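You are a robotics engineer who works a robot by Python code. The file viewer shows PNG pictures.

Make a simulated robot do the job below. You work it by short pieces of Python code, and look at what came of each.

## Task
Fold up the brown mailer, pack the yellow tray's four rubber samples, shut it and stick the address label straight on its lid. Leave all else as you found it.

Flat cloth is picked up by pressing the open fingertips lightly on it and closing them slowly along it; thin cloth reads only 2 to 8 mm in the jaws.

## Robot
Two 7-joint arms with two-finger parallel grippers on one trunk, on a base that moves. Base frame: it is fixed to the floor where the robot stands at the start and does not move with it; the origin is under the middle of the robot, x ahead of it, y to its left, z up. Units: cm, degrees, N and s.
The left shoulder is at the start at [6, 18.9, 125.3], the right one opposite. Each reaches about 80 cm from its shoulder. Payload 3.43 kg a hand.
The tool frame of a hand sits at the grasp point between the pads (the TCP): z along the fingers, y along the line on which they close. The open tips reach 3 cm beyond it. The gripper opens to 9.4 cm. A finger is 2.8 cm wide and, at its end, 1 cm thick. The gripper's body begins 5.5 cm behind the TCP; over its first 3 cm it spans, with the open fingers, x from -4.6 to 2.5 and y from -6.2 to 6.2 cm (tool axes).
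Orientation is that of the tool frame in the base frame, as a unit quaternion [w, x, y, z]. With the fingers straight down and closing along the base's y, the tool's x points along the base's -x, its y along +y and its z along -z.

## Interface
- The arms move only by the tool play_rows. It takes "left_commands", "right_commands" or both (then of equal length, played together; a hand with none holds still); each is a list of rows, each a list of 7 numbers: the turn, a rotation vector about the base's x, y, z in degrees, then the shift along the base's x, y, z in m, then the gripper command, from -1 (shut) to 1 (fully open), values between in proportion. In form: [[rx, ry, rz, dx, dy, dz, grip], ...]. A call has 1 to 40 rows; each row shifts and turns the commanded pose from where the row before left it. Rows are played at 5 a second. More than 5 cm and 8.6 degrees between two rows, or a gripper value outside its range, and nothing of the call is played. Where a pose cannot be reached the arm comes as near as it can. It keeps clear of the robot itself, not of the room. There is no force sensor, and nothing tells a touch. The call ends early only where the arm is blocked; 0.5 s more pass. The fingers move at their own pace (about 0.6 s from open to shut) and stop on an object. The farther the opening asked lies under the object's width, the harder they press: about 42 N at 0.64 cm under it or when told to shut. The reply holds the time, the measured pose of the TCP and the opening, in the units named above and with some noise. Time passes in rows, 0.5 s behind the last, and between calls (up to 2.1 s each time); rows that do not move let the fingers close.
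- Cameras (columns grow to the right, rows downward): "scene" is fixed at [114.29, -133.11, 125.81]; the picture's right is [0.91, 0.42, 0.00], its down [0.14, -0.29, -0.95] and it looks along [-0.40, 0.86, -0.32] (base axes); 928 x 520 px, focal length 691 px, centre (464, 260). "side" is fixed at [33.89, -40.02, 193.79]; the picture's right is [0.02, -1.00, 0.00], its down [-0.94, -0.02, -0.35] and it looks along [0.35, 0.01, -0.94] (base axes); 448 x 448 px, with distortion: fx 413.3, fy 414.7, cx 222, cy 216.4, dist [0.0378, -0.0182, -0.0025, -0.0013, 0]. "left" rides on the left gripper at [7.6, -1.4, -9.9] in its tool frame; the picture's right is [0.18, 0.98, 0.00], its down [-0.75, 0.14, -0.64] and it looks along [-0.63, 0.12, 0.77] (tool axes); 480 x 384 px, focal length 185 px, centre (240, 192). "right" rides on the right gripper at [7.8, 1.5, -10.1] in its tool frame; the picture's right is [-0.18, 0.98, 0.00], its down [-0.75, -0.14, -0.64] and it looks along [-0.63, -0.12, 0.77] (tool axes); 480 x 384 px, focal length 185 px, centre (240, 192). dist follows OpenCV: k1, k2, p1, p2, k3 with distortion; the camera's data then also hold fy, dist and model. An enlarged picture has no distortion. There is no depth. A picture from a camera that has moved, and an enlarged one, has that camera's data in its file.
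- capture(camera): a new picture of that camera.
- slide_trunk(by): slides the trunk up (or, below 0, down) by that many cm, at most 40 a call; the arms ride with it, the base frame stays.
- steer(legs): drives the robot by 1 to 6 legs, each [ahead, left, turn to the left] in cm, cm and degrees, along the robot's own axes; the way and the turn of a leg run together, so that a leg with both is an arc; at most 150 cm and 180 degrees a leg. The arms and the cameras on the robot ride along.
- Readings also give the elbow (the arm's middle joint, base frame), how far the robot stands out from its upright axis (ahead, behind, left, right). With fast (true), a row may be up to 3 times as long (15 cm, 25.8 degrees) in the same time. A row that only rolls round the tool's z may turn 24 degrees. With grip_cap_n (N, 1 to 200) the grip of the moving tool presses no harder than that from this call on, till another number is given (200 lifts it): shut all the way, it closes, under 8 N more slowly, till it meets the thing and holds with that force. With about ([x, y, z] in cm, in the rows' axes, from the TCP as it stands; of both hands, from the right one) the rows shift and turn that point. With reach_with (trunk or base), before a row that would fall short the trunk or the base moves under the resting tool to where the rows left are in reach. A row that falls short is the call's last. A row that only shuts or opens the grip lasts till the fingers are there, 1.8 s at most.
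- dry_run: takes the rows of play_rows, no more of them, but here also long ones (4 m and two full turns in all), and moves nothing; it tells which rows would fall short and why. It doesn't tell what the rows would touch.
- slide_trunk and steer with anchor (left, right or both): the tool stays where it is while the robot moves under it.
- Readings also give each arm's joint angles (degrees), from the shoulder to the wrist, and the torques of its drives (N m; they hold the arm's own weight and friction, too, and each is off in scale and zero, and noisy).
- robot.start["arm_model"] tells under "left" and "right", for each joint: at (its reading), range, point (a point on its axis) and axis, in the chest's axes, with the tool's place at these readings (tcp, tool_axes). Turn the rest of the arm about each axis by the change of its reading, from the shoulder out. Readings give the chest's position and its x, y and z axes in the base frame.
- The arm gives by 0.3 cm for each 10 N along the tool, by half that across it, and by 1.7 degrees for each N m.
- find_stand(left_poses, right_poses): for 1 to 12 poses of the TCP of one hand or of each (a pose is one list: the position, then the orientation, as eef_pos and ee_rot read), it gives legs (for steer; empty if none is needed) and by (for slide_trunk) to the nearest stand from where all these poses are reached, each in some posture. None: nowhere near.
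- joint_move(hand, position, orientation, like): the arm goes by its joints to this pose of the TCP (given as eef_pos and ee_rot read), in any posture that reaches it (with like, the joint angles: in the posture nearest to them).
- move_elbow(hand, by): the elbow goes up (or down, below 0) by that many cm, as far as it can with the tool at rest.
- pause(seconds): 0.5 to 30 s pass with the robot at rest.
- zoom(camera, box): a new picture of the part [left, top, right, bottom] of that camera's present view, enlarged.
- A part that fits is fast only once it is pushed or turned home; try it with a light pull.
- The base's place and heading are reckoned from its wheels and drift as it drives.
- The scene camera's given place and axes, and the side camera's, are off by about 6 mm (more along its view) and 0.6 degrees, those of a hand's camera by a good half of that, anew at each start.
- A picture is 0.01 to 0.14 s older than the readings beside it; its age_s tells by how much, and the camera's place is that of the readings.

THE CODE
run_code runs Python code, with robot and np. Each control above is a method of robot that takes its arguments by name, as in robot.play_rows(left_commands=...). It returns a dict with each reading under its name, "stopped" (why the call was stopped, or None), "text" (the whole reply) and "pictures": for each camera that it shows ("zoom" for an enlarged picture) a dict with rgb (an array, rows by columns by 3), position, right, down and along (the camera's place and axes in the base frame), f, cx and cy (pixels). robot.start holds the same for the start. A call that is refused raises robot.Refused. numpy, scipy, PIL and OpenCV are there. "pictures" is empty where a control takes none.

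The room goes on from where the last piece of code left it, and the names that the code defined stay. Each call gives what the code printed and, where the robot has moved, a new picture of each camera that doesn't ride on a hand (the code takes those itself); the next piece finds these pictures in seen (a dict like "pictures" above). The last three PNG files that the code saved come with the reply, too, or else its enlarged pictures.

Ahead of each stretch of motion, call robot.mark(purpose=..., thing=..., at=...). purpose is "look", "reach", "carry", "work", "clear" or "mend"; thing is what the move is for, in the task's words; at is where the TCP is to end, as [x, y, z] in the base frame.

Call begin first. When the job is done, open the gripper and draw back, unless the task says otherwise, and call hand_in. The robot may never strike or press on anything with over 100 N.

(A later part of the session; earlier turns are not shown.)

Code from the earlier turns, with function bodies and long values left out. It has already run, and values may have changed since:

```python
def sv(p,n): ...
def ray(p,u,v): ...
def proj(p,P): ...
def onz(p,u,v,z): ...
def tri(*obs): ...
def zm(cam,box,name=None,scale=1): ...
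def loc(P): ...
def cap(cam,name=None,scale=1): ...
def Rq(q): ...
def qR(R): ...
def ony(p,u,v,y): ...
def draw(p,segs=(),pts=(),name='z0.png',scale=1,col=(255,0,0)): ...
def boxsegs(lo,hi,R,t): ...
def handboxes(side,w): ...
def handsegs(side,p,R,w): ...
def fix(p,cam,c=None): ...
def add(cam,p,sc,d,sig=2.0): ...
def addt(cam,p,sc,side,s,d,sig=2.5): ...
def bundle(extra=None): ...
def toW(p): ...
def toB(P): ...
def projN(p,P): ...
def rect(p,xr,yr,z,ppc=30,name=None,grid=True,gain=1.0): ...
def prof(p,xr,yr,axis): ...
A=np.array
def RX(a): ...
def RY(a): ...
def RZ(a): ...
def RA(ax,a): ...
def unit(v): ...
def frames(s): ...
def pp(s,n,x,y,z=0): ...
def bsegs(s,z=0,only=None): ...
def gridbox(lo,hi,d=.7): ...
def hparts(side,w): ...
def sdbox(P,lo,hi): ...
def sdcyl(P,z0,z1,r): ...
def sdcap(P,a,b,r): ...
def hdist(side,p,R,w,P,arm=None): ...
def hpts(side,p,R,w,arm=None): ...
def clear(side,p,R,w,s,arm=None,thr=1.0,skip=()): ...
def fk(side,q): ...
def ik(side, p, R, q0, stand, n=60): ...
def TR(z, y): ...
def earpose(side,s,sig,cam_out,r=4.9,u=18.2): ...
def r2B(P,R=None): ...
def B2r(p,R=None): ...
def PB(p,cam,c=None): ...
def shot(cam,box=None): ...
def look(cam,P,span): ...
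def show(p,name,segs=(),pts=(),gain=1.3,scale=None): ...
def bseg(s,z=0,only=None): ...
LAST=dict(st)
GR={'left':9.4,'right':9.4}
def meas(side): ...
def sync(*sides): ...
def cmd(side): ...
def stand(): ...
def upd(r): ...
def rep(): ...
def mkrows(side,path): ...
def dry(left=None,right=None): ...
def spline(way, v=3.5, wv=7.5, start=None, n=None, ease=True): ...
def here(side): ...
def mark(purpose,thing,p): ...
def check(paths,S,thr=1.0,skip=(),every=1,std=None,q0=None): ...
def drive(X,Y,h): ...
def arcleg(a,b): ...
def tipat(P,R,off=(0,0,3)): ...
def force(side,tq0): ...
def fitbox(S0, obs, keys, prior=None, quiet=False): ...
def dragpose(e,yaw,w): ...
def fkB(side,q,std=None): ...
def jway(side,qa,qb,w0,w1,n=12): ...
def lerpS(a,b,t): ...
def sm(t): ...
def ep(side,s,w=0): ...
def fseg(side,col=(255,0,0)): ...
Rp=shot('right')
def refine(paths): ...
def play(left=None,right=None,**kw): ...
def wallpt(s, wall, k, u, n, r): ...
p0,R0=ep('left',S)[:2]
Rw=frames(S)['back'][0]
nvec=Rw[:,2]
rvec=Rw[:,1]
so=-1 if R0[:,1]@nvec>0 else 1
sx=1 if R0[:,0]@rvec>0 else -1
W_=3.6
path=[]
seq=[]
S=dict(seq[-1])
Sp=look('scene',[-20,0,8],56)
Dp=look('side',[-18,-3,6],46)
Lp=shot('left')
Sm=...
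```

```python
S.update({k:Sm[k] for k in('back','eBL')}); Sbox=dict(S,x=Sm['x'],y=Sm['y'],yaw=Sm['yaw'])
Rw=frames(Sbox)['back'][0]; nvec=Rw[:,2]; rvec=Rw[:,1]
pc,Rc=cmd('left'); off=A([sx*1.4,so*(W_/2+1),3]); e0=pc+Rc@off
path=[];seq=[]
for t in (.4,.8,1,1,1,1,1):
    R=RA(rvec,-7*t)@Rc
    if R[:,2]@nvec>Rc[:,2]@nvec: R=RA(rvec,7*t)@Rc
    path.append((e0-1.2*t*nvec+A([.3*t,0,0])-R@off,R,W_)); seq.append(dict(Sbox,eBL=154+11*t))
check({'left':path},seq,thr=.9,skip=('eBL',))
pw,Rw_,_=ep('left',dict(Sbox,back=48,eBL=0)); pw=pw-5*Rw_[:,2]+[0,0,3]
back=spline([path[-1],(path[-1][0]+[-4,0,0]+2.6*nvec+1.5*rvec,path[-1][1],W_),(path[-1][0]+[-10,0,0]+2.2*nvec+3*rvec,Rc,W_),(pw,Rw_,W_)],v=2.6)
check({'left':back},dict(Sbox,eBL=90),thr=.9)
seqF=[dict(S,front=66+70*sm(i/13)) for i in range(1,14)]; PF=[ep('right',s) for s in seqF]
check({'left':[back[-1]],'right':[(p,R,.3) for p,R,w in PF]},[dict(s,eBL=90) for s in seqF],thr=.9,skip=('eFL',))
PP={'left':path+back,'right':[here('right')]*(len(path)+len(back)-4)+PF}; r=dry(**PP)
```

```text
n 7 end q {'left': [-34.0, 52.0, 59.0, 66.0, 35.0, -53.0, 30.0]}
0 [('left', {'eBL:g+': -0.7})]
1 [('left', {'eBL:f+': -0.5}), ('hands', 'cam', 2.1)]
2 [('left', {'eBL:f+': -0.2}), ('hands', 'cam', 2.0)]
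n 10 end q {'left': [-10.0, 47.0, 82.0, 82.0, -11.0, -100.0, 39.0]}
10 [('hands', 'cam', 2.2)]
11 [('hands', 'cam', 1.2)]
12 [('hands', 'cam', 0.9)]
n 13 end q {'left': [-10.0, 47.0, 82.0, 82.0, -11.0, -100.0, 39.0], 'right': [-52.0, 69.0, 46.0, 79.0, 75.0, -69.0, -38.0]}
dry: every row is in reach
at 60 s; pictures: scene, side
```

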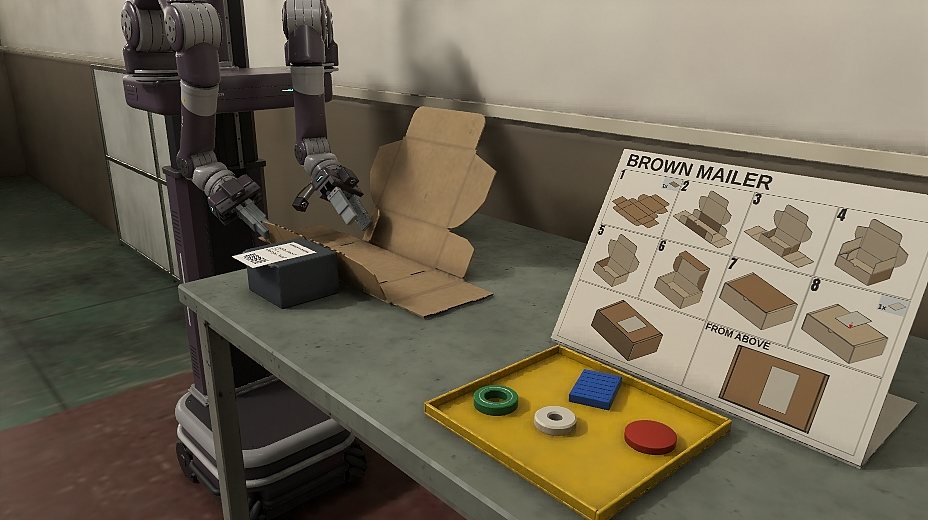

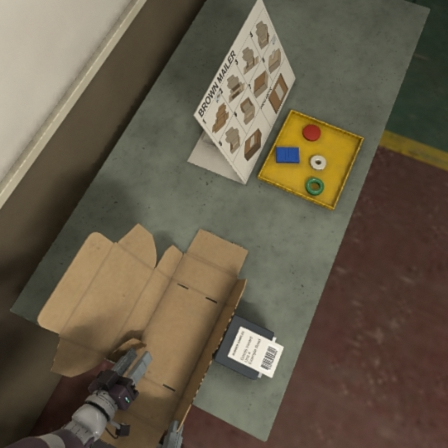

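```python
pw2=pw+[0,5,2]
back=spline([path[-1],(path[-1][0]+[-4,0,0]+2.6*nvec+1.5*rvec,path[-1][1],W_),(path[-1][0]+[-10,0,0]+2.2*nvec+3*rvec,Rc,W_),(pw2,Rw_,W_)],v=2.6)
k=len(back)-3; PP={'left':back,'right':[here('right')]*k+PF}
check({'left':back,'right':[(p,R,.3) for p,R,w in PP['right']]},[dict(S,eBL=170)]*k+[dict(s,eBL=90) for s in seqF],thr=.9,skip=('eFL','eBL'))
mark('work','brown mailer',path[-1][0]); play(left=path)
mark('work','brown mailer',PF[-1][0]); play(**PP); rep()
Dp=look('side',[-18,-3,6],46); show(Dp,'z1.png',bseg(dict(seqF[-1],eBL=90)))
upd(robot.pause(seconds=14)); rep()
seqB=[dict(S,front=136-44*sm(i/8)) for i in range(1,9)]
play(right=[ep('right',s) for s in seqB]+[ep('right',seqB[-1],w) for w in (0,1.5,3.5,5,5,5)]); S=dict(seqB[-1],eBL=90); rep()
Dp=look('side',[-18,-3,6],46); show(Dp,'z2.png',bseg(S))
Rp=shot('right'); show(Rp,'z3.png',bseg(S))
```

```text
1 [('hands', 'cam', 2.1)]
2 [('hands', 'cam', 1.9)]
n 22 end q {'left': [18.0, 45.0, 78.0, 90.0, -37.0, -95.0, 25.0], 'right': [-52.0, 69.0, 46.0, 79.0, 75.0, -69.0, -38.0]}
STOPPED: stopped in row 11 (right hand): the arm was blocked; the commanded pose is now the measured one
clock: 64.4
left_eef_pos: [27.57, -6.19, 93.25]
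left_ee_rot: [0.412, -0.012, 0.845, -0.341]
left_gripper_width: 3.62
left_joint angles: [-21.6, 30.8, 90.1, 83.0, 4.3, -88.8, 42.4]
left_joint torques: [-0.98, -7.64, -2.61, 0.81, 0.22, -1.44, -0.16]
left_elbow: [18.76, 0.21, 128.19]
right_eef_pos: [21.38, -29.12, 87.73]
right_ee_rot: [0.477, 0.265, 0.833, 0.093]
right_gripper_width: 0.24
right_joint angles: [1.1, 43.0, 82.8, 75.3, -14.2, -78.6, 22.7]
right_joint torques: [-0.14, -9.15, -3.35, 0.63, 0.0, -1.14, -0.01]
right_elbow: [10.02, -29.5, 124.97]
left joints allow a turn about the tool's z of: [210.0, -110.0]
right joints allow a turn about the tool's z of: [150.0, -190.0]
trunk travel left (down, up): [-82.8, 16.2]
robot x, y, heading: [-8.37, -1.16, -22.0]
stands out: [41.3, 25.8, 27.3, 26.2]
chest position: [-8.28, -1.42, 125.65]
chest axes: [[0.9272, -0.3746, -0.0011], [0.3746, 0.9272, 0.0004], [0.0008, -0.0008, 1.0]]
stopped in row 11 (right hand): the arm was blocked; the commanded pose is now the measured one
left tcp [-37.9    7.5   11.18] err [0. 0. 0.] rot err [0. 0. 0.] w 3.62 q [-22.  31.  90.  83.   4. -89.  42.] tq [-0.98 -7.64 -2.61  0.81  0.22 -1.44 -0.16]
right tcp [-35.11 -16.08   5.66] err [0. 0. 0.] rot err [0. 0. 0.] w 0.24 q [  1.  43.  83.  75. -14. -79.  23.] tq [-0.14 -9.15 -3.35  0.63  0.   -1.14 -0.01]
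t 64.4 stand [-72.95  -1.42  -0.13  43.58]
Traceback (most recent call last):
  File "code50", line 7, in <module>
    mark('work','brown mailer',PF[-1][0]); play(**PP); rep()
                                           ~~~~^^^^^^
  File "code44", line 11, in play
    def play(left=None,right=None,**kw): return _play0(**refine({s:p for s,p in(('left',left),('right',right)) if p}),**kw)
                                                ~~~~~~^^^^^^^^^^^^^^^^^^^^^^^^^^^^^^^^^^^^^^^^^^^^^^^^^^^^^^^^^^^^^^^^^^^^^
  File "code16", line 63, in play
    if r.get('stopped'): print(r['text']); sync(*paths); rep(); raise RuntimeError('stopped')
                                                                ^^^^^^^^^^^^^^^^^^^^^^^^^^^^^
RuntimeError: stopped
at 64 s; pictures: scene, side
```

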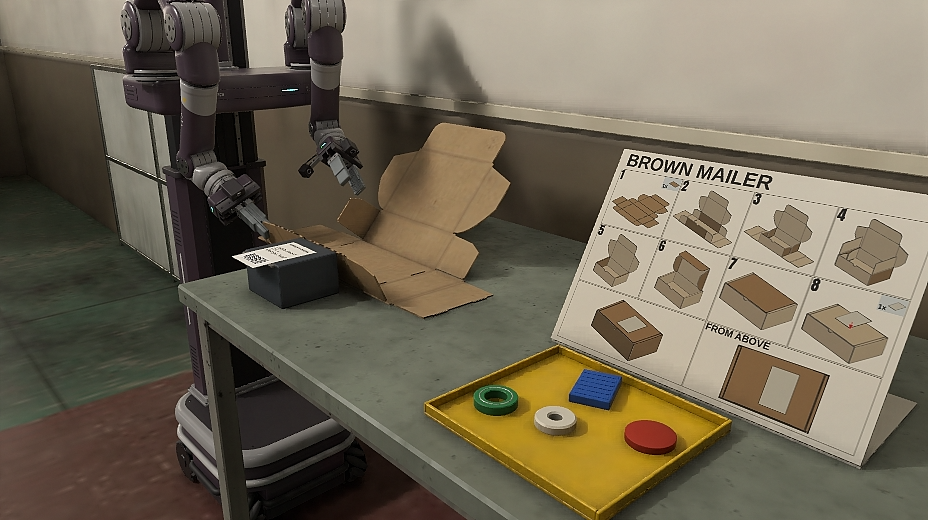

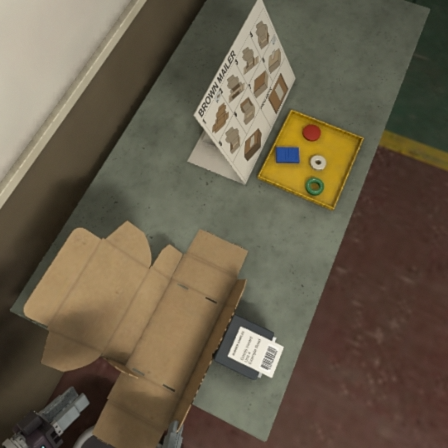

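```python
GR.update(left=3.6,right=0)
S=dict(Sbox,back=47,eBL=80,front=66)
Dp=look('side',[-20,-3,6],56); show(Dp,'z0.png',bseg(S))
Sp=look('scene',[-22,-2,10],60); show(Sp,'z1.png',bseg(S))
Lp=shot('left'); show(Lp,'z2.png',bseg(S))
print(A([p[0] for p in back]).round(1).tolist())
```

```text
[[-24.9, -0.4, 7.3], [-26.8, -1.2, 8.5], [-29.1, -1.4, 9.3], [-31.5, -1.1, 9.8], [-33.8, -0.4, 10.2], [-35.7, 1.0, 10.6], [-37.0, 3.0, 10.9], [-37.9, 5.3, 11.1], [-38.5, 7.6, 11.2], [-38.9, 10.0, 11.3], [-39.1, 12.5, 11.3], [-39.1, 13.6, 11.3]]
at 64 s; pictures: z0.png, z1.png, z2.png
```

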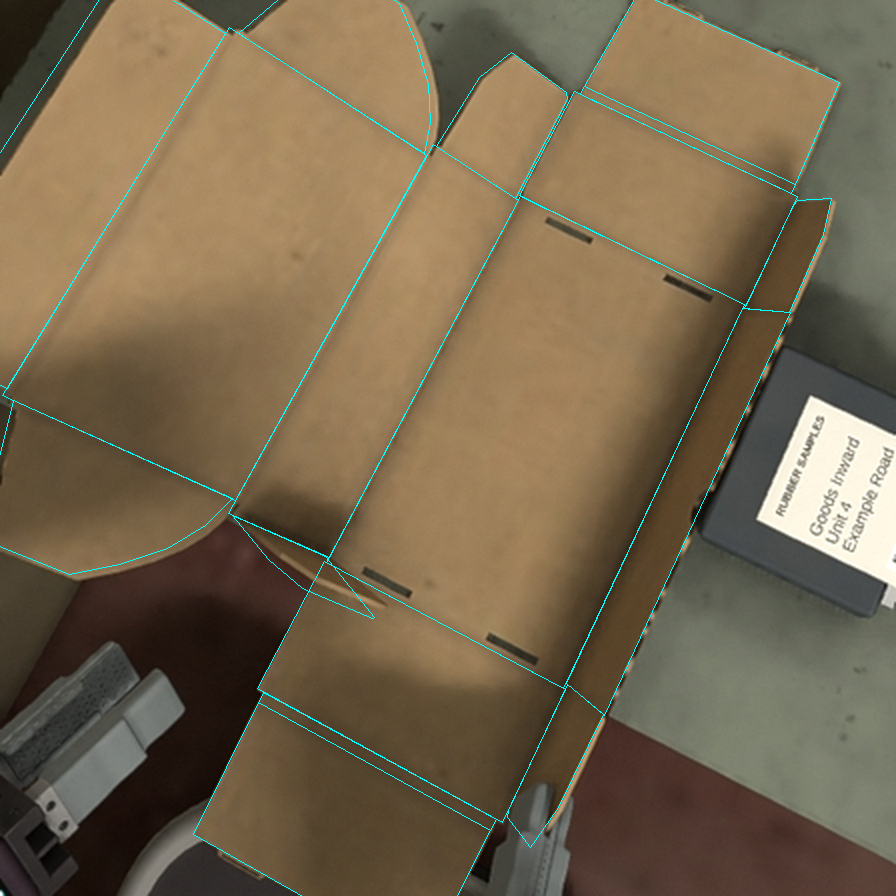

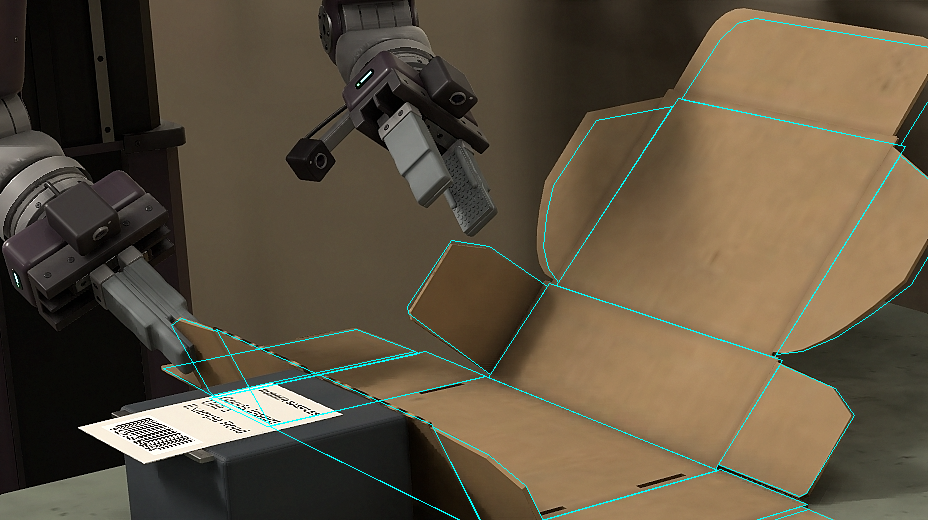

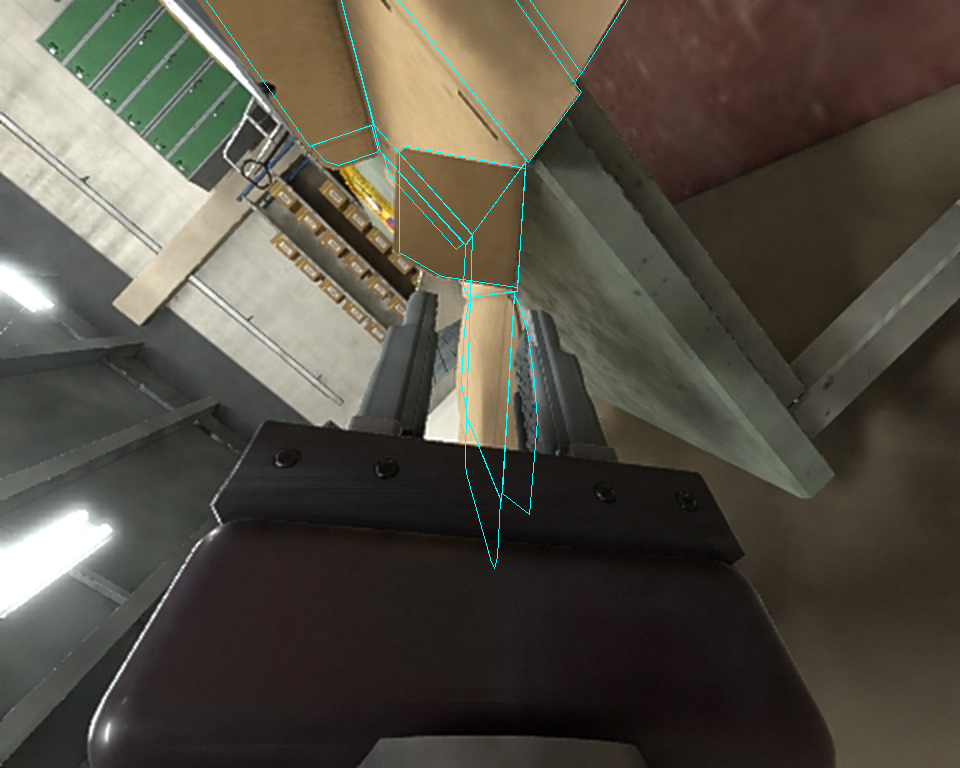

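```python
S=dict(Sbox,back=47.5,eBL=88,front=66); SR={'x':-15,'y':-5.7,'yaw':-1.0,'z':.03}
mark('clear','brown mailer',pw2); play(left=spline([here('left'),(pw2,Rw_,3.6)],v=2.6))
seqF=[dict(SR,front=66+72*sm(i/14)) for i in range(1,15)]
pc,Rc=cmd('right'); p66,R66,_=ep('right',dict(SR,front=66)); print(pc-p66)
mark('work','brown mailer',ep('right',seqF[-1])[0]); play(right=[ep('right',s) for s in seqF]); rep()
Dp=look('side',[-18,-3,6],46); show(Dp,'z1.png',bseg(dict(S,front=138)))
```

```text
STOPPED: stopped in row 4 (left hand): the arm was blocked (arm near the robot's body); the commanded pose is now the measured one
clock: 65.6
left_eef_pos: [28.06, -3.04, 93.26]
left_ee_rot: [0.406, -0.014, 0.836, -0.368]
left_gripper_width: 3.62
left_joint angles: [-2.7, 36.7, 86.3, 86.6, -15.2, -95.1, 35.0]
left_joint torques: [-0.98, -9.06, -3.24, 0.3, 0.15, -1.39, -0.07]
left_elbow: [22.99, 5.48, 126.65]
right_eef_pos: [21.31, -29.08, 87.8]
right_ee_rot: [0.477, 0.264, 0.833, 0.094]
right_gripper_width: 0.24
right_joint angles: [1.2, 42.7, 82.8, 75.6, -14.5, -78.5, 22.6]
right_joint torques: [0.13, -8.36, -3.17, 0.37, 0.14, -1.15, -0.02]
right_elbow: [10.02, -29.5, 124.97]
left joints allow a turn about the tool's z of: [20.0, -140.0]
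trunk travel left (down, up): [-82.7, 16.3]
robot x, y, heading: [-8.37, -1.17, -22.0]
stands out: [41.3, 25.8, 26.2, 26.2]
chest position: [-8.37, -1.52, 125.55]
chest axes: [[0.9272, -0.3745, -0.0011], [0.3745, 0.9272, 0.0014], [0.0005, -0.0017, 1.0]]
stopped in row 4 (left hand): the arm was blocked (arm near the robot's body); the commanded pose is now the measured one
left tcp [-38.62  10.61  11.19] err [0. 0. 0.] rot err [0. 0. 0.] w 3.62 q [ -3.  37.  86.  87. -15. -95.  35.] tq [-0.98 -9.06 -3.24  0.3   0.15 -1.39 -0.07]
right tcp [-35.19 -16.07   5.73] err [-0.08  0.01  0.07] rot err [ 0.1 -0.   0.2] w 0.24 q [  1.  43.  83.  76. -14. -78.  23.] tq [ 0.13 -8.36 -3.17  0.37  0.14 -1.15 -0.02]
t 65.6 stand [-73.    -1.55  -0.13  43.48]
Traceback (most recent call last):
  File "code52", line 3, in <module>
    mark('clear','brown mailer',pw2); play(left=spline([here('left'),(pw2,Rw_,3.6)],v=2.6))
                                      ~~~~^^^^^^^^^^^^^^^^^^^^^^^^^^^^^^^^^^^^^^^^^^^^^^^^^
  File "code44", line 11, in play
    def play(left=None,right=None,**kw): return _play0(**refine({s:p for s,p in(('left',left),('right',right)) if p}),**kw)
                                                ~~~~~~^^^^^^^^^^^^^^^^^^^^^^^^^^^^^^^^^^^^^^^^^^^^^^^^^^^^^^^^^^^^^^^^^^^^^
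  File "code16", line 63, in play
    if r.get('stopped'): print(r['text']); sync(*paths); rep(); raise RuntimeError('stopped')
                                                                ^^^^^^^^^^^^^^^^^^^^^^^^^^^^^
RuntimeError: stopped
at 66 s; pictures: scene, side
```

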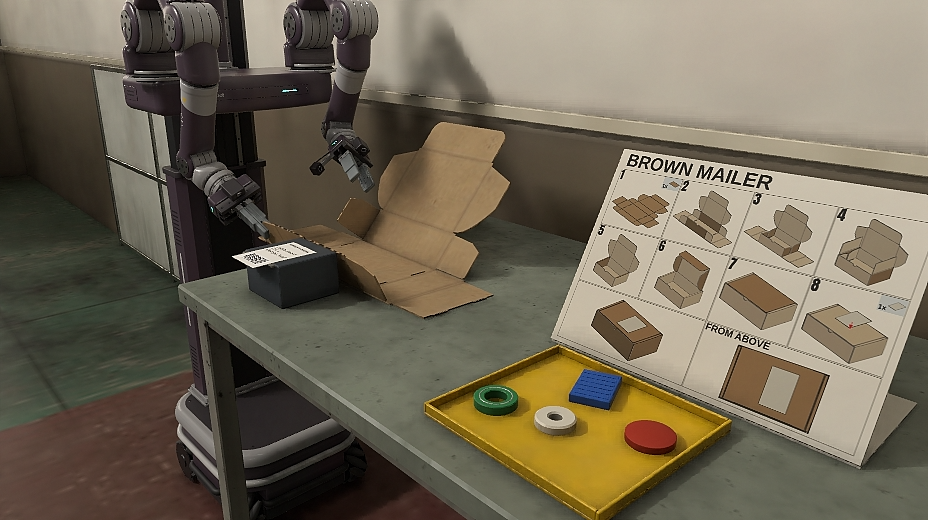

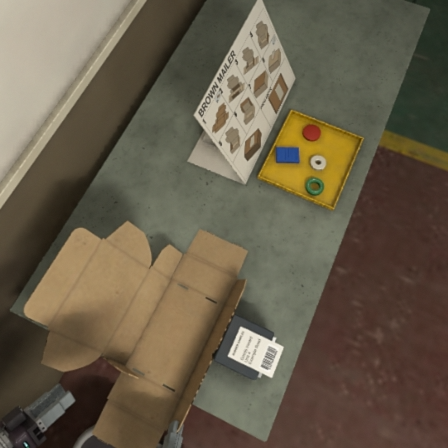

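```python
def chestpts(std):
    P=np.vstack([A([[16-4.5*(y/25)**2,y,z] for y in np.arange(-25,25.1,1.5) for z in (-17.6,-14,-10)]),A([[x,y,z] for x in np.arange(-12,12,1.5) for y in(-26,26) for z in (-17.6,-14,-10)]),A([[x,y,-17.6] for x in np.arange(-10,14,2) for y in np.arange(-25,25.1,2)]),A([[-8,y,z] for y in(-7,0,7) for z in np.arange(-60,-17,2)])])
    return P@RZ(std[2]).T+[std[0],std[1],std[3]]
def check(paths,S,thr=1.0,skip=(),every=1,std=None,q0=None,other=None):
    std=std or stand(); n=max(map(len,paths.values())); q=dict(q0 or {s:A(LAST[s+'_joint angles']) for s in('left','right')}); prev=None; CP=chestpts(std)
    for i in sorted(set(range(0,n,every))|{n-1}):
        s=S(i) if callable(S) else S[min(i,len(S)-1)] if isinstance(S,list) else S; H={}; msg=[]
        for side in ('left','right'):
            p,R,w=paths[side][min(i,len(paths[side])-1)] if side in paths else (other or here(side)); w=max(w,.3)
            q[side],e,arm=ik(side,p,R,q[side],std); H[side]=(p,R,w,arm)
            if side in paths:
                c=clear(side,p,R,w,s,arm,thr,skip); d=hdist(side,p,R,w,CP,arm); d.pop('upper'); k=min(d,key=d.get)
                if d[k]<2.5: c['CHEST:'+k]=round(float(d[k]),1)
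                if c or e>.2: msg.append((side,c)+((('IK',round(e,1),q[side].round().tolist()),) if e>.2 else ()))
        dd=hdist('left',*H['left'][:3],hpts('right',*H['right']),H['left'][3]); k=min(dd,key=dd.get)
        if dd[k]<2.5: msg.append(('hands',k,round(float(dd[k]),1)))
        if msg and str(msg)!=prev: print(i,msg)
        prev=str(msg)
    print('n',n,'end q',{s:q[s].round().tolist() for s in paths}); return q
S=dict(Sbox,back=47.5,eBL=88,front=66); GR['left']=3.6
check({'left':[here('left')]},S)
def wristway(side,p1,R1,w1,n=10,qseed=None,t5=(0,.35)):
    # joint-space turn of the wrist, with the wrist centre on a straight line
    qa=A(LAST[side+'_joint angles']); qb,e,_=ik(side,p1,R1,A(qseed,float),stand()); p0,R0,w0=here(side); print('goal',qb.round(),round(e,2))
    Wa=p0-20.5*R0[:,2]; Wb=p1-20.5*R1[:,2]; out=[here(side)]
    for t in np.linspace(0,1,n+1)[1:-1]:
        q=qa+(qb-qa)*t; q[4]=qa[4]+(qb[4]-qa[4])*np.clip((t-t5[0])/(t5[1]-t5[0]),0,1); P,R=fkB(side,q); Wq=P-20.5*R[:,2]; Wq[2]=(Wa+(Wb-Wa)*t)[2]; out.append((Wq+20.5*R[:,2],R,w0+(w1-w0)*t))
    return out+[(p1,R1,w1)]
RtL=TR([0,0,-1],[-1,0,0]); print(RtL[:,0])
pT=A([-41,18,23.])
wy=wristway('left',pT,RtL,3.6,qseed=[0,30,30,90,0,30,90]); print(A([w[0] for w in wy]).round(1).tolist())
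PLt=spline(wy,v=4,wv=8); check({'left':PLt},S,thr=1.5); r=dry(left=PLt)
```

```text
0 [('left', {'CHEST:fore': 1.6})]
n 1 end q {'left': [-3.0, 41.0, 81.0, 90.0, -15.0, -97.0, 35.0]}
[-0. -1. -0.]
goal [  1.   9.  32. 123.  -0.  15.  89.] 0.0
[[-38.6, 10.6, 11.2], [-36.6, 12.3, 11.4], [-34.9, 14.0, 11.8], [-33.9, 15.7, 12.3], [-33.5, 16.6, 13.2], [-33.6, 16.9, 14.2], [-34.2, 17.1, 15.5], [-35.2, 17.4, 17.0], [-36.8, 17.6, 18.7], [-38.7, 17.8, 20.7], [-41.0, 18.0, 23.0]]
0 [('left', {'CHEST:wrist': 1.8})]
1 [('left', {'dL:f-': 1.1, 'CHEST:wrist': 2.2})]
2 [('left', {'dL:f-': -0.0})]
3 [('left', {'dL:f-': -0.6})]
4 [('left', {'dL:f-': -0.5})]
5 [('left', {'dL:f-': -0.6})]
9 [('left', {'dL:f-': 1.0})]
n 13 end q {'left': [1.0, 10.0, 31.0, 124.0, -0.0, 15.0, 89.0]}
dry: every row is in reach
at 66 s; pictures: scene, side
```

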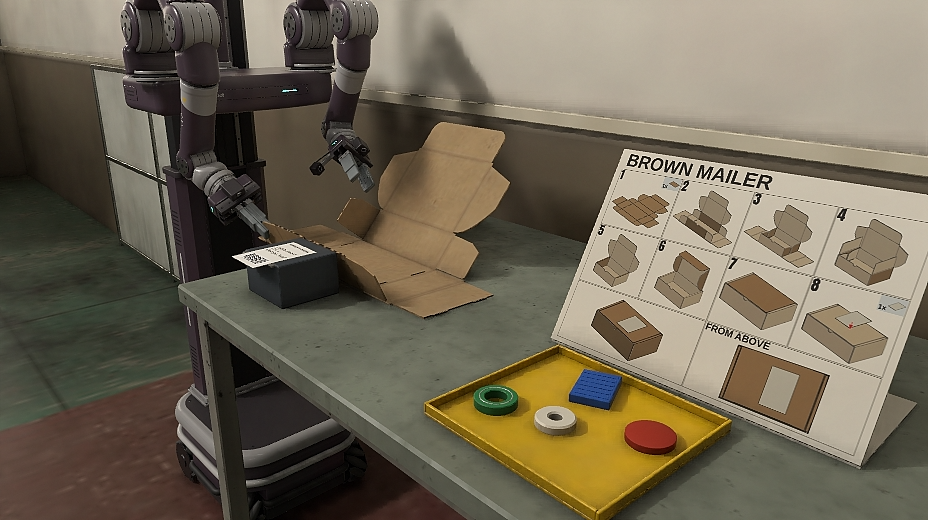

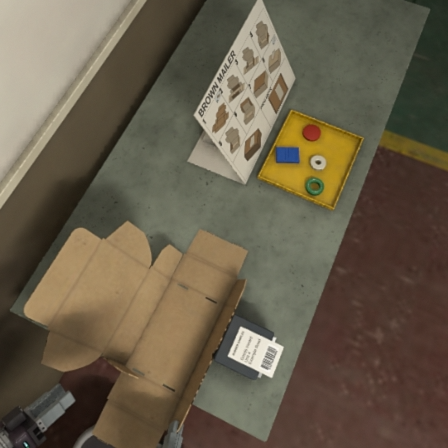

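```python
p0,R0,_=here('left'); print(R0.round(2))
def toolR(head,pitch,roll):
    # heading of the pointing direction, pitch below level, roll about the tool axis (0: camera underneath / toward the wrist side)
    z=RZ(head)@A([np.cos(np.radians(pitch)),0,-np.sin(np.radians(pitch))]); return TR(z,RZ(head)@[0,1,0])@RZ(roll)
def decomp(R):
    z=R[:,2]; h=np.degrees(np.arctan2(z[1],z[0])); pt=np.degrees(np.arcsin(-z[2])); Q=toolR(h,pt,0).T@R; return h,pt,np.degrees(np.arctan2(Q[1,0],Q[0,0]))
print(decomp(R0),decomp(RA([0,1,0],-1)@RtL))
h0,pt0,r0=decomp(R0); r1=decomp(RA([0,1,0],-1)@RtL)[2]
wy=[here('left'),(A([-39,14.3,11.8]),toolR(-8,38,r0+(r1-r0)*.2),3.6),(A([-40,17.2,14]),toolR(0,58,r0+(r1-r0)*.5),3.6),(A([-40,17.5,18]),toolR(0,76,r0+(r1-r0)*.8),3.6),(A([-39.5,17.5,22]),toolR(0,90,r1),3.6)]
PLt=spline(wy,v=4,wv=8); check({'left':PLt},S,thr=1.5); r=dry(left=PLt)
```

```text
[[-0.5  -0.02  0.87]
 [-0.55  0.78 -0.3 ]
 [-0.67 -0.63 -0.4 ]]
(np.float64(-19.361596931493487), np.float64(23.52134046487272), np.float64(-43.14869477866084)) (np.float64(0.0), np.float64(89.0000000000001), np.float64(-90.0))
0 [('left', {'CHEST:fore': 1.2})]
1 [('left', {'CHEST:wrist': 0.2})]
2 [('left', {'CHEST:wrist': -0.5})]
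3 [('left', {'CHEST:wrist': -0.4})]
4 [('left', {'CHEST:wrist': 0.6})]
5 [('left', {'CHEST:wrist': 1.6})]
n 13 end q {'left': [0.0, 14.0, 31.0, 121.0, -0.0, 15.0, 90.0]}
dry: left hand would fall short: row 2, 3, 4, 5, 6, 7, 8, 9, 10, 11, 12, 13 (row 2: the arm would meet the robot's body; short by 0.6 cm and 4.0 degrees; another posture of the arm reaches the last pose; with reach_with the robot looks for a place from which the rows are in reach)
at 66 s; pictures: scene, side
```

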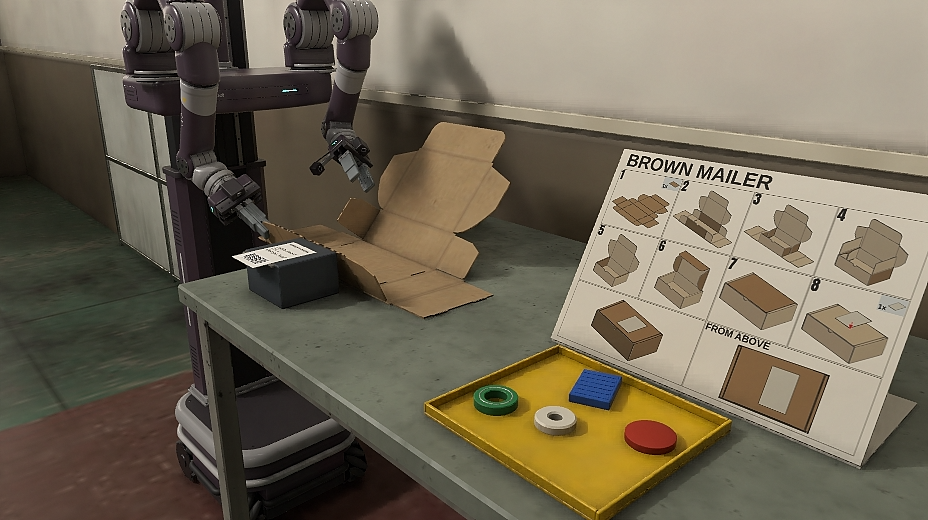

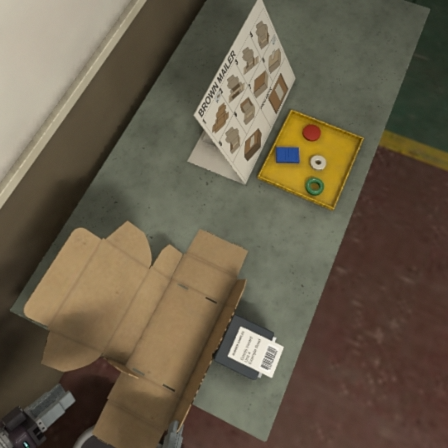

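```python
wy=[here('left'),(A([-37.3,13.3,7.5]),toolR(-11,38,r0+(r1-r0)*.2),3.6),(A([-38.3,16.6,6.5]),toolR(-1,57,r0+(r1-r0)*.5),3.6),(A([-39.5,17.5,11]),toolR(0,76,r0+(r1-r0)*.8),3.6),(A([-39.5,17.5,20]),toolR(0,90,r1),3.6)]
PLt=spline(wy,v=4,wv=8); check({'left':PLt},S,thr=1.5); r=dry(left=PLt)
seqF=[dict(SR,front=66+72*sm(i/14)) for i in range(1,15)] if 'SR' in dir() else None
SR={'x':-15,'y':-5.7,'yaw':-1.0,'z':.03}; seqF=[dict(SR,front=66+72*sm(i/14)) for i in range(1,15)]
check({'left':PLt[-1:],'right':[ep('right',s) for s in seqF]},[dict(S,front=s['front']) for s in seqF],skip=('eFL',),q0={'left':A([0,14,31,121,0,15,90.]),'right':A(LAST['right_joint angles'])})
```

```text
0 [('left', {'CHEST:fore': 2.1})]
n 13 end q {'left': [0.0, 16.0, 33.0, 119.0, -0.0, 11.0, 91.0]}
dry: every row is in reach
12 [('right', {'iL:body': 1.0})]
13 [('right', {'iL:body': 0.8, 'CHEST:fore': 2.5})]
n 14 end q {'left': [0.0, 16.0, 34.0, 119.0, -0.0, 11.0, 91.0], 'right': [-53.0, 70.0, 45.0, 78.0, 76.0, -70.0, -41.0]}
at 66 s; pictures: scene, side
```

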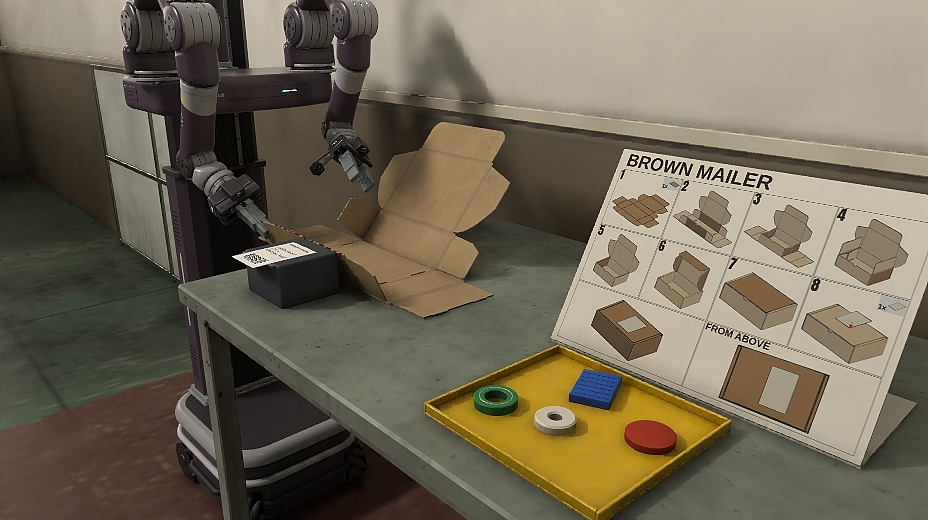

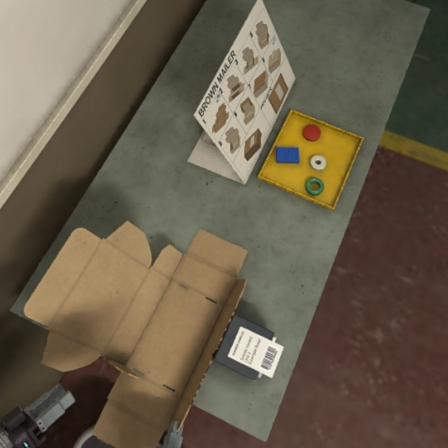

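```python
mark('clear','brown mailer',PLt[-1][0]); play(left=PLt)
seqF=[dict(SR,x=-15+1.0*sm(i/9),front=66+71*sm(i/13)) for i in range(1,14)]; SR['x']=-14
mark('work','brown mailer',ep('right',seqF[-1])[0]); play(right=[ep('right',s) for s in seqF]); rep()
upd(robot.pause(seconds=12))
seqB=[dict(SR,front=137-47*sm(i/9)) for i in range(1,10)]
play(right=[ep('right',s) for s in seqB]+[ep('right',seqB[-1],w) for w in (1.5,3.5,5.5,6.5,6.5)]); S=dict(S,x=-13.8,front=90); rep()
Dp=look('side',[-18,-3,6],50); show(Dp,'z2.png',bseg(S))
Rp=shot('right'); show(Rp,'z3.png',bseg(S))
```

```text
left tcp [-39.38  17.65  20.  ] err [0.12 0.15 0.  ] rot err [-0.   0.  -0.1] w 3.62 q [  0.  13.  38. 116.  -0.  13.  90.] tq [-0.76 -9.73 -5.99 -2.6   0.27 -0.19 -0.19]
right tcp [-33.98  -8.86   4.46] err [-0.03  0.2   0.16] rot err [0.2 0.2 0.2] w 0.24 q [-51.  62.  58.  68.  76. -68. -44.] tq [ -0.09 -10.94  -3.76   0.25  -0.12  -0.92  -0.25]
t 71.7 stand [-72.94  -1.27  -0.13  43.44]
left tcp [-39.39  17.62  20.01] err [0.11 0.12 0.01] rot err [-0.   0.  -0.1] w 3.62 q [  0.  13.  38. 116.  -0.  13.  90.] tq [-0.32 -9.42 -6.62 -3.12  0.24 -0.09 -0.04]
right tcp [-34.07 -13.43   6.3 ] err [-0.05  0.06  0.07] rot err [-0.1  0.1  0.2] w 6.54 q [-24.  40.  79.  79.  21. -71.   8.] tq [ 0.12 -9.54 -4.23  0.31  0.08 -1.04  0.02]
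t 86.9 stand [-72.91  -1.3   -0.13  43.44]
at 87 s; pictures: scene, side, z2.png, z3.png
```

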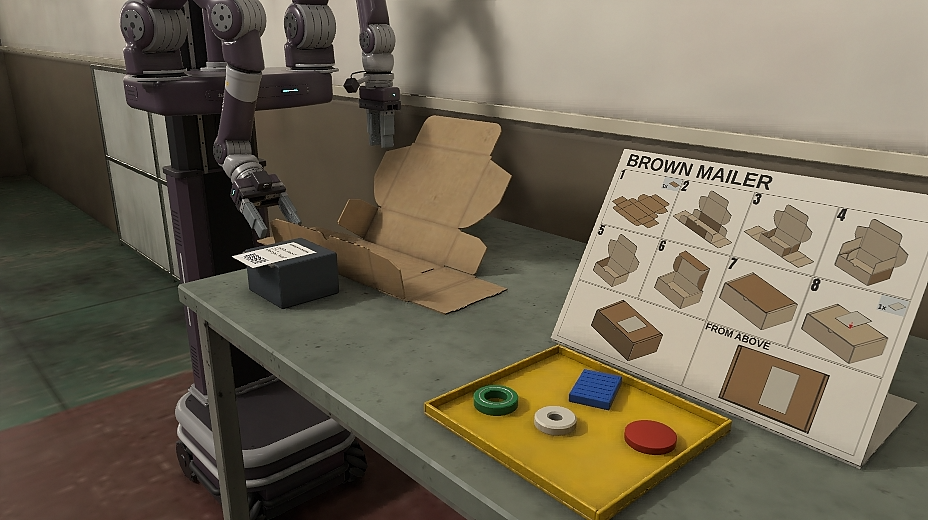

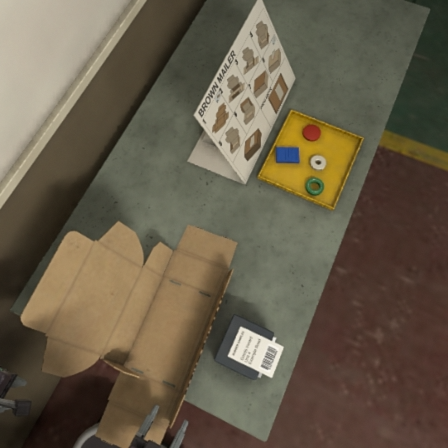

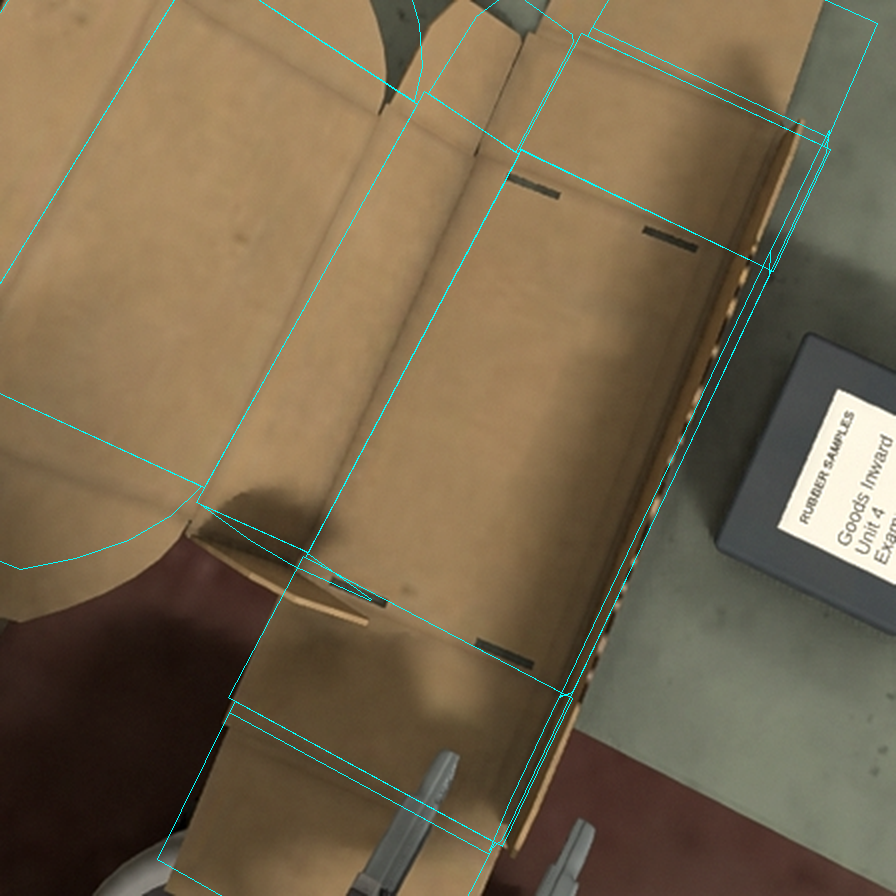

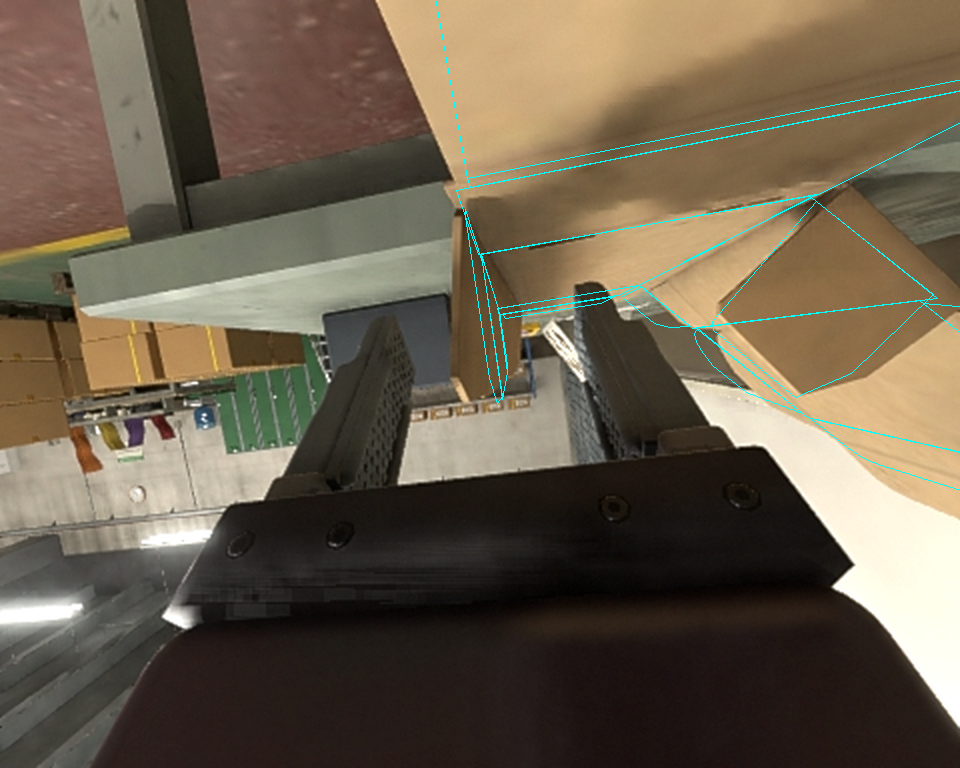

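```python
Sp=look('scene',[-15,-2,10],70)
Sm=fitbox(S,[(Dp,2,{('base',11.9,4.32):(534,186),('base',11.9,-4.32):(670,239),('base',-11.9,4.32):(358,592),('base',-11.9,-4.32):(504,654),('eBL',-19.95,8.8,0):(367,622),('back',-12.22,15.95):(187,534),('lid',11.42,15.95):(381,112),('eFR',19.95,-14.12,0):(802,121),('eFL',-19.95,-14.12,0):(514,853),('front',-12.22,-15.85,0):(578,708)}),
 (Rp,2,{('eFL',-19.95,-14.12,0):(457,380),('eFL',-19.95,-8.8,0):(459,217)})],['x','y','yaw','back','front','eFL','eFR','eBL'])
S=dict(Sm,lid=0); show(Sp,'z0.png',bseg(S))
# base and leg sizes
Sf=shot('scene'); Df=shot('side'); show(shot('scene',[150,330,390,520]),'z1.png')
for n,uv in {'baseR':(74,447),'front':(110,421)}.items(): print(n,onz(Df,*uv,-52))
```

```text
{'x': -14.35, 'y': -4.6, 'yaw': 2.43, 'back': 53.78, 'front': 79.67, 'eFL': 0.56, 'eFR': -0.5, 'eBL': 85.86} res [-0.03 -0.02  0.06  0.02 -0.03 -0.02 -0.02 -0.    0.01  0.   -0.06 -0.03  0.02  0.25  0.05 -0.16 -0.08  0.32  0.04 -0.25 -0.03  0.05  0.02  0.08]
baseR [-60.18  17.1  -52.  ]
front [-48.26   9.7  -52.  ]
at 87 s; pictures: z0.png, z1.png
```

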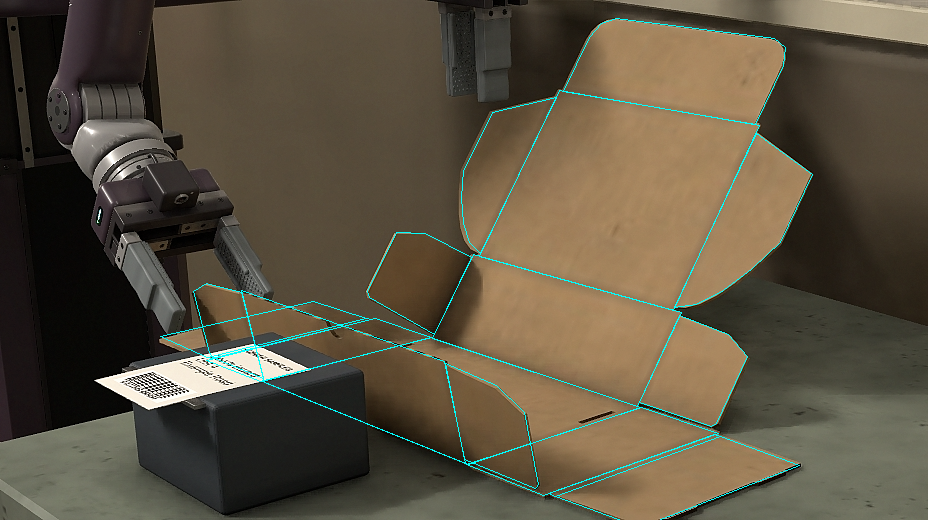

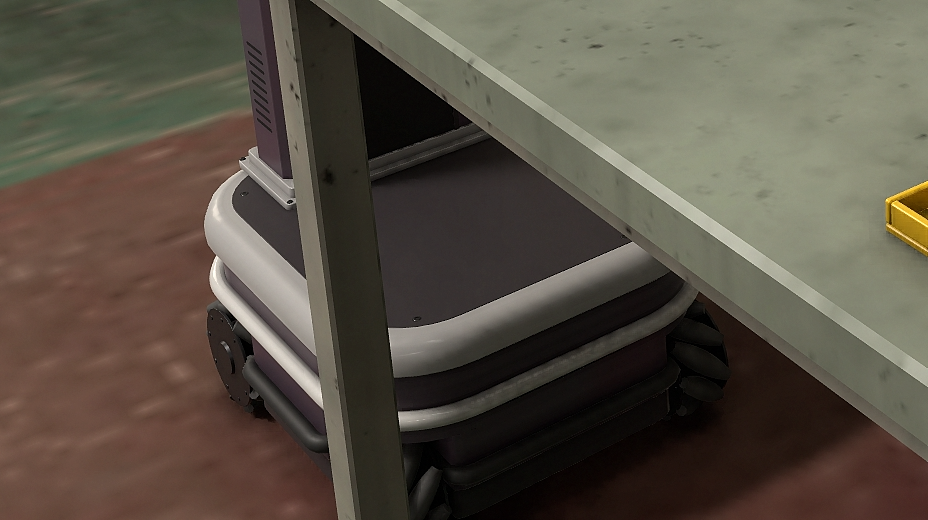

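```python
Rz0=shot('right',[190,90,290,210]); show(Rz0,'z0.png',bseg(S))
upd(robot.pause(seconds=6))
Rz=shot('right',[190,90,290,210]); show(Rz,'z1.png',bseg(S))
Sp=look('scene',[-15,-2,10],70); show(Sp,'z2.png',bseg(S))
```

```text
at 93 s; pictures: scene, side, z0.png, z1.png, z2.png
```

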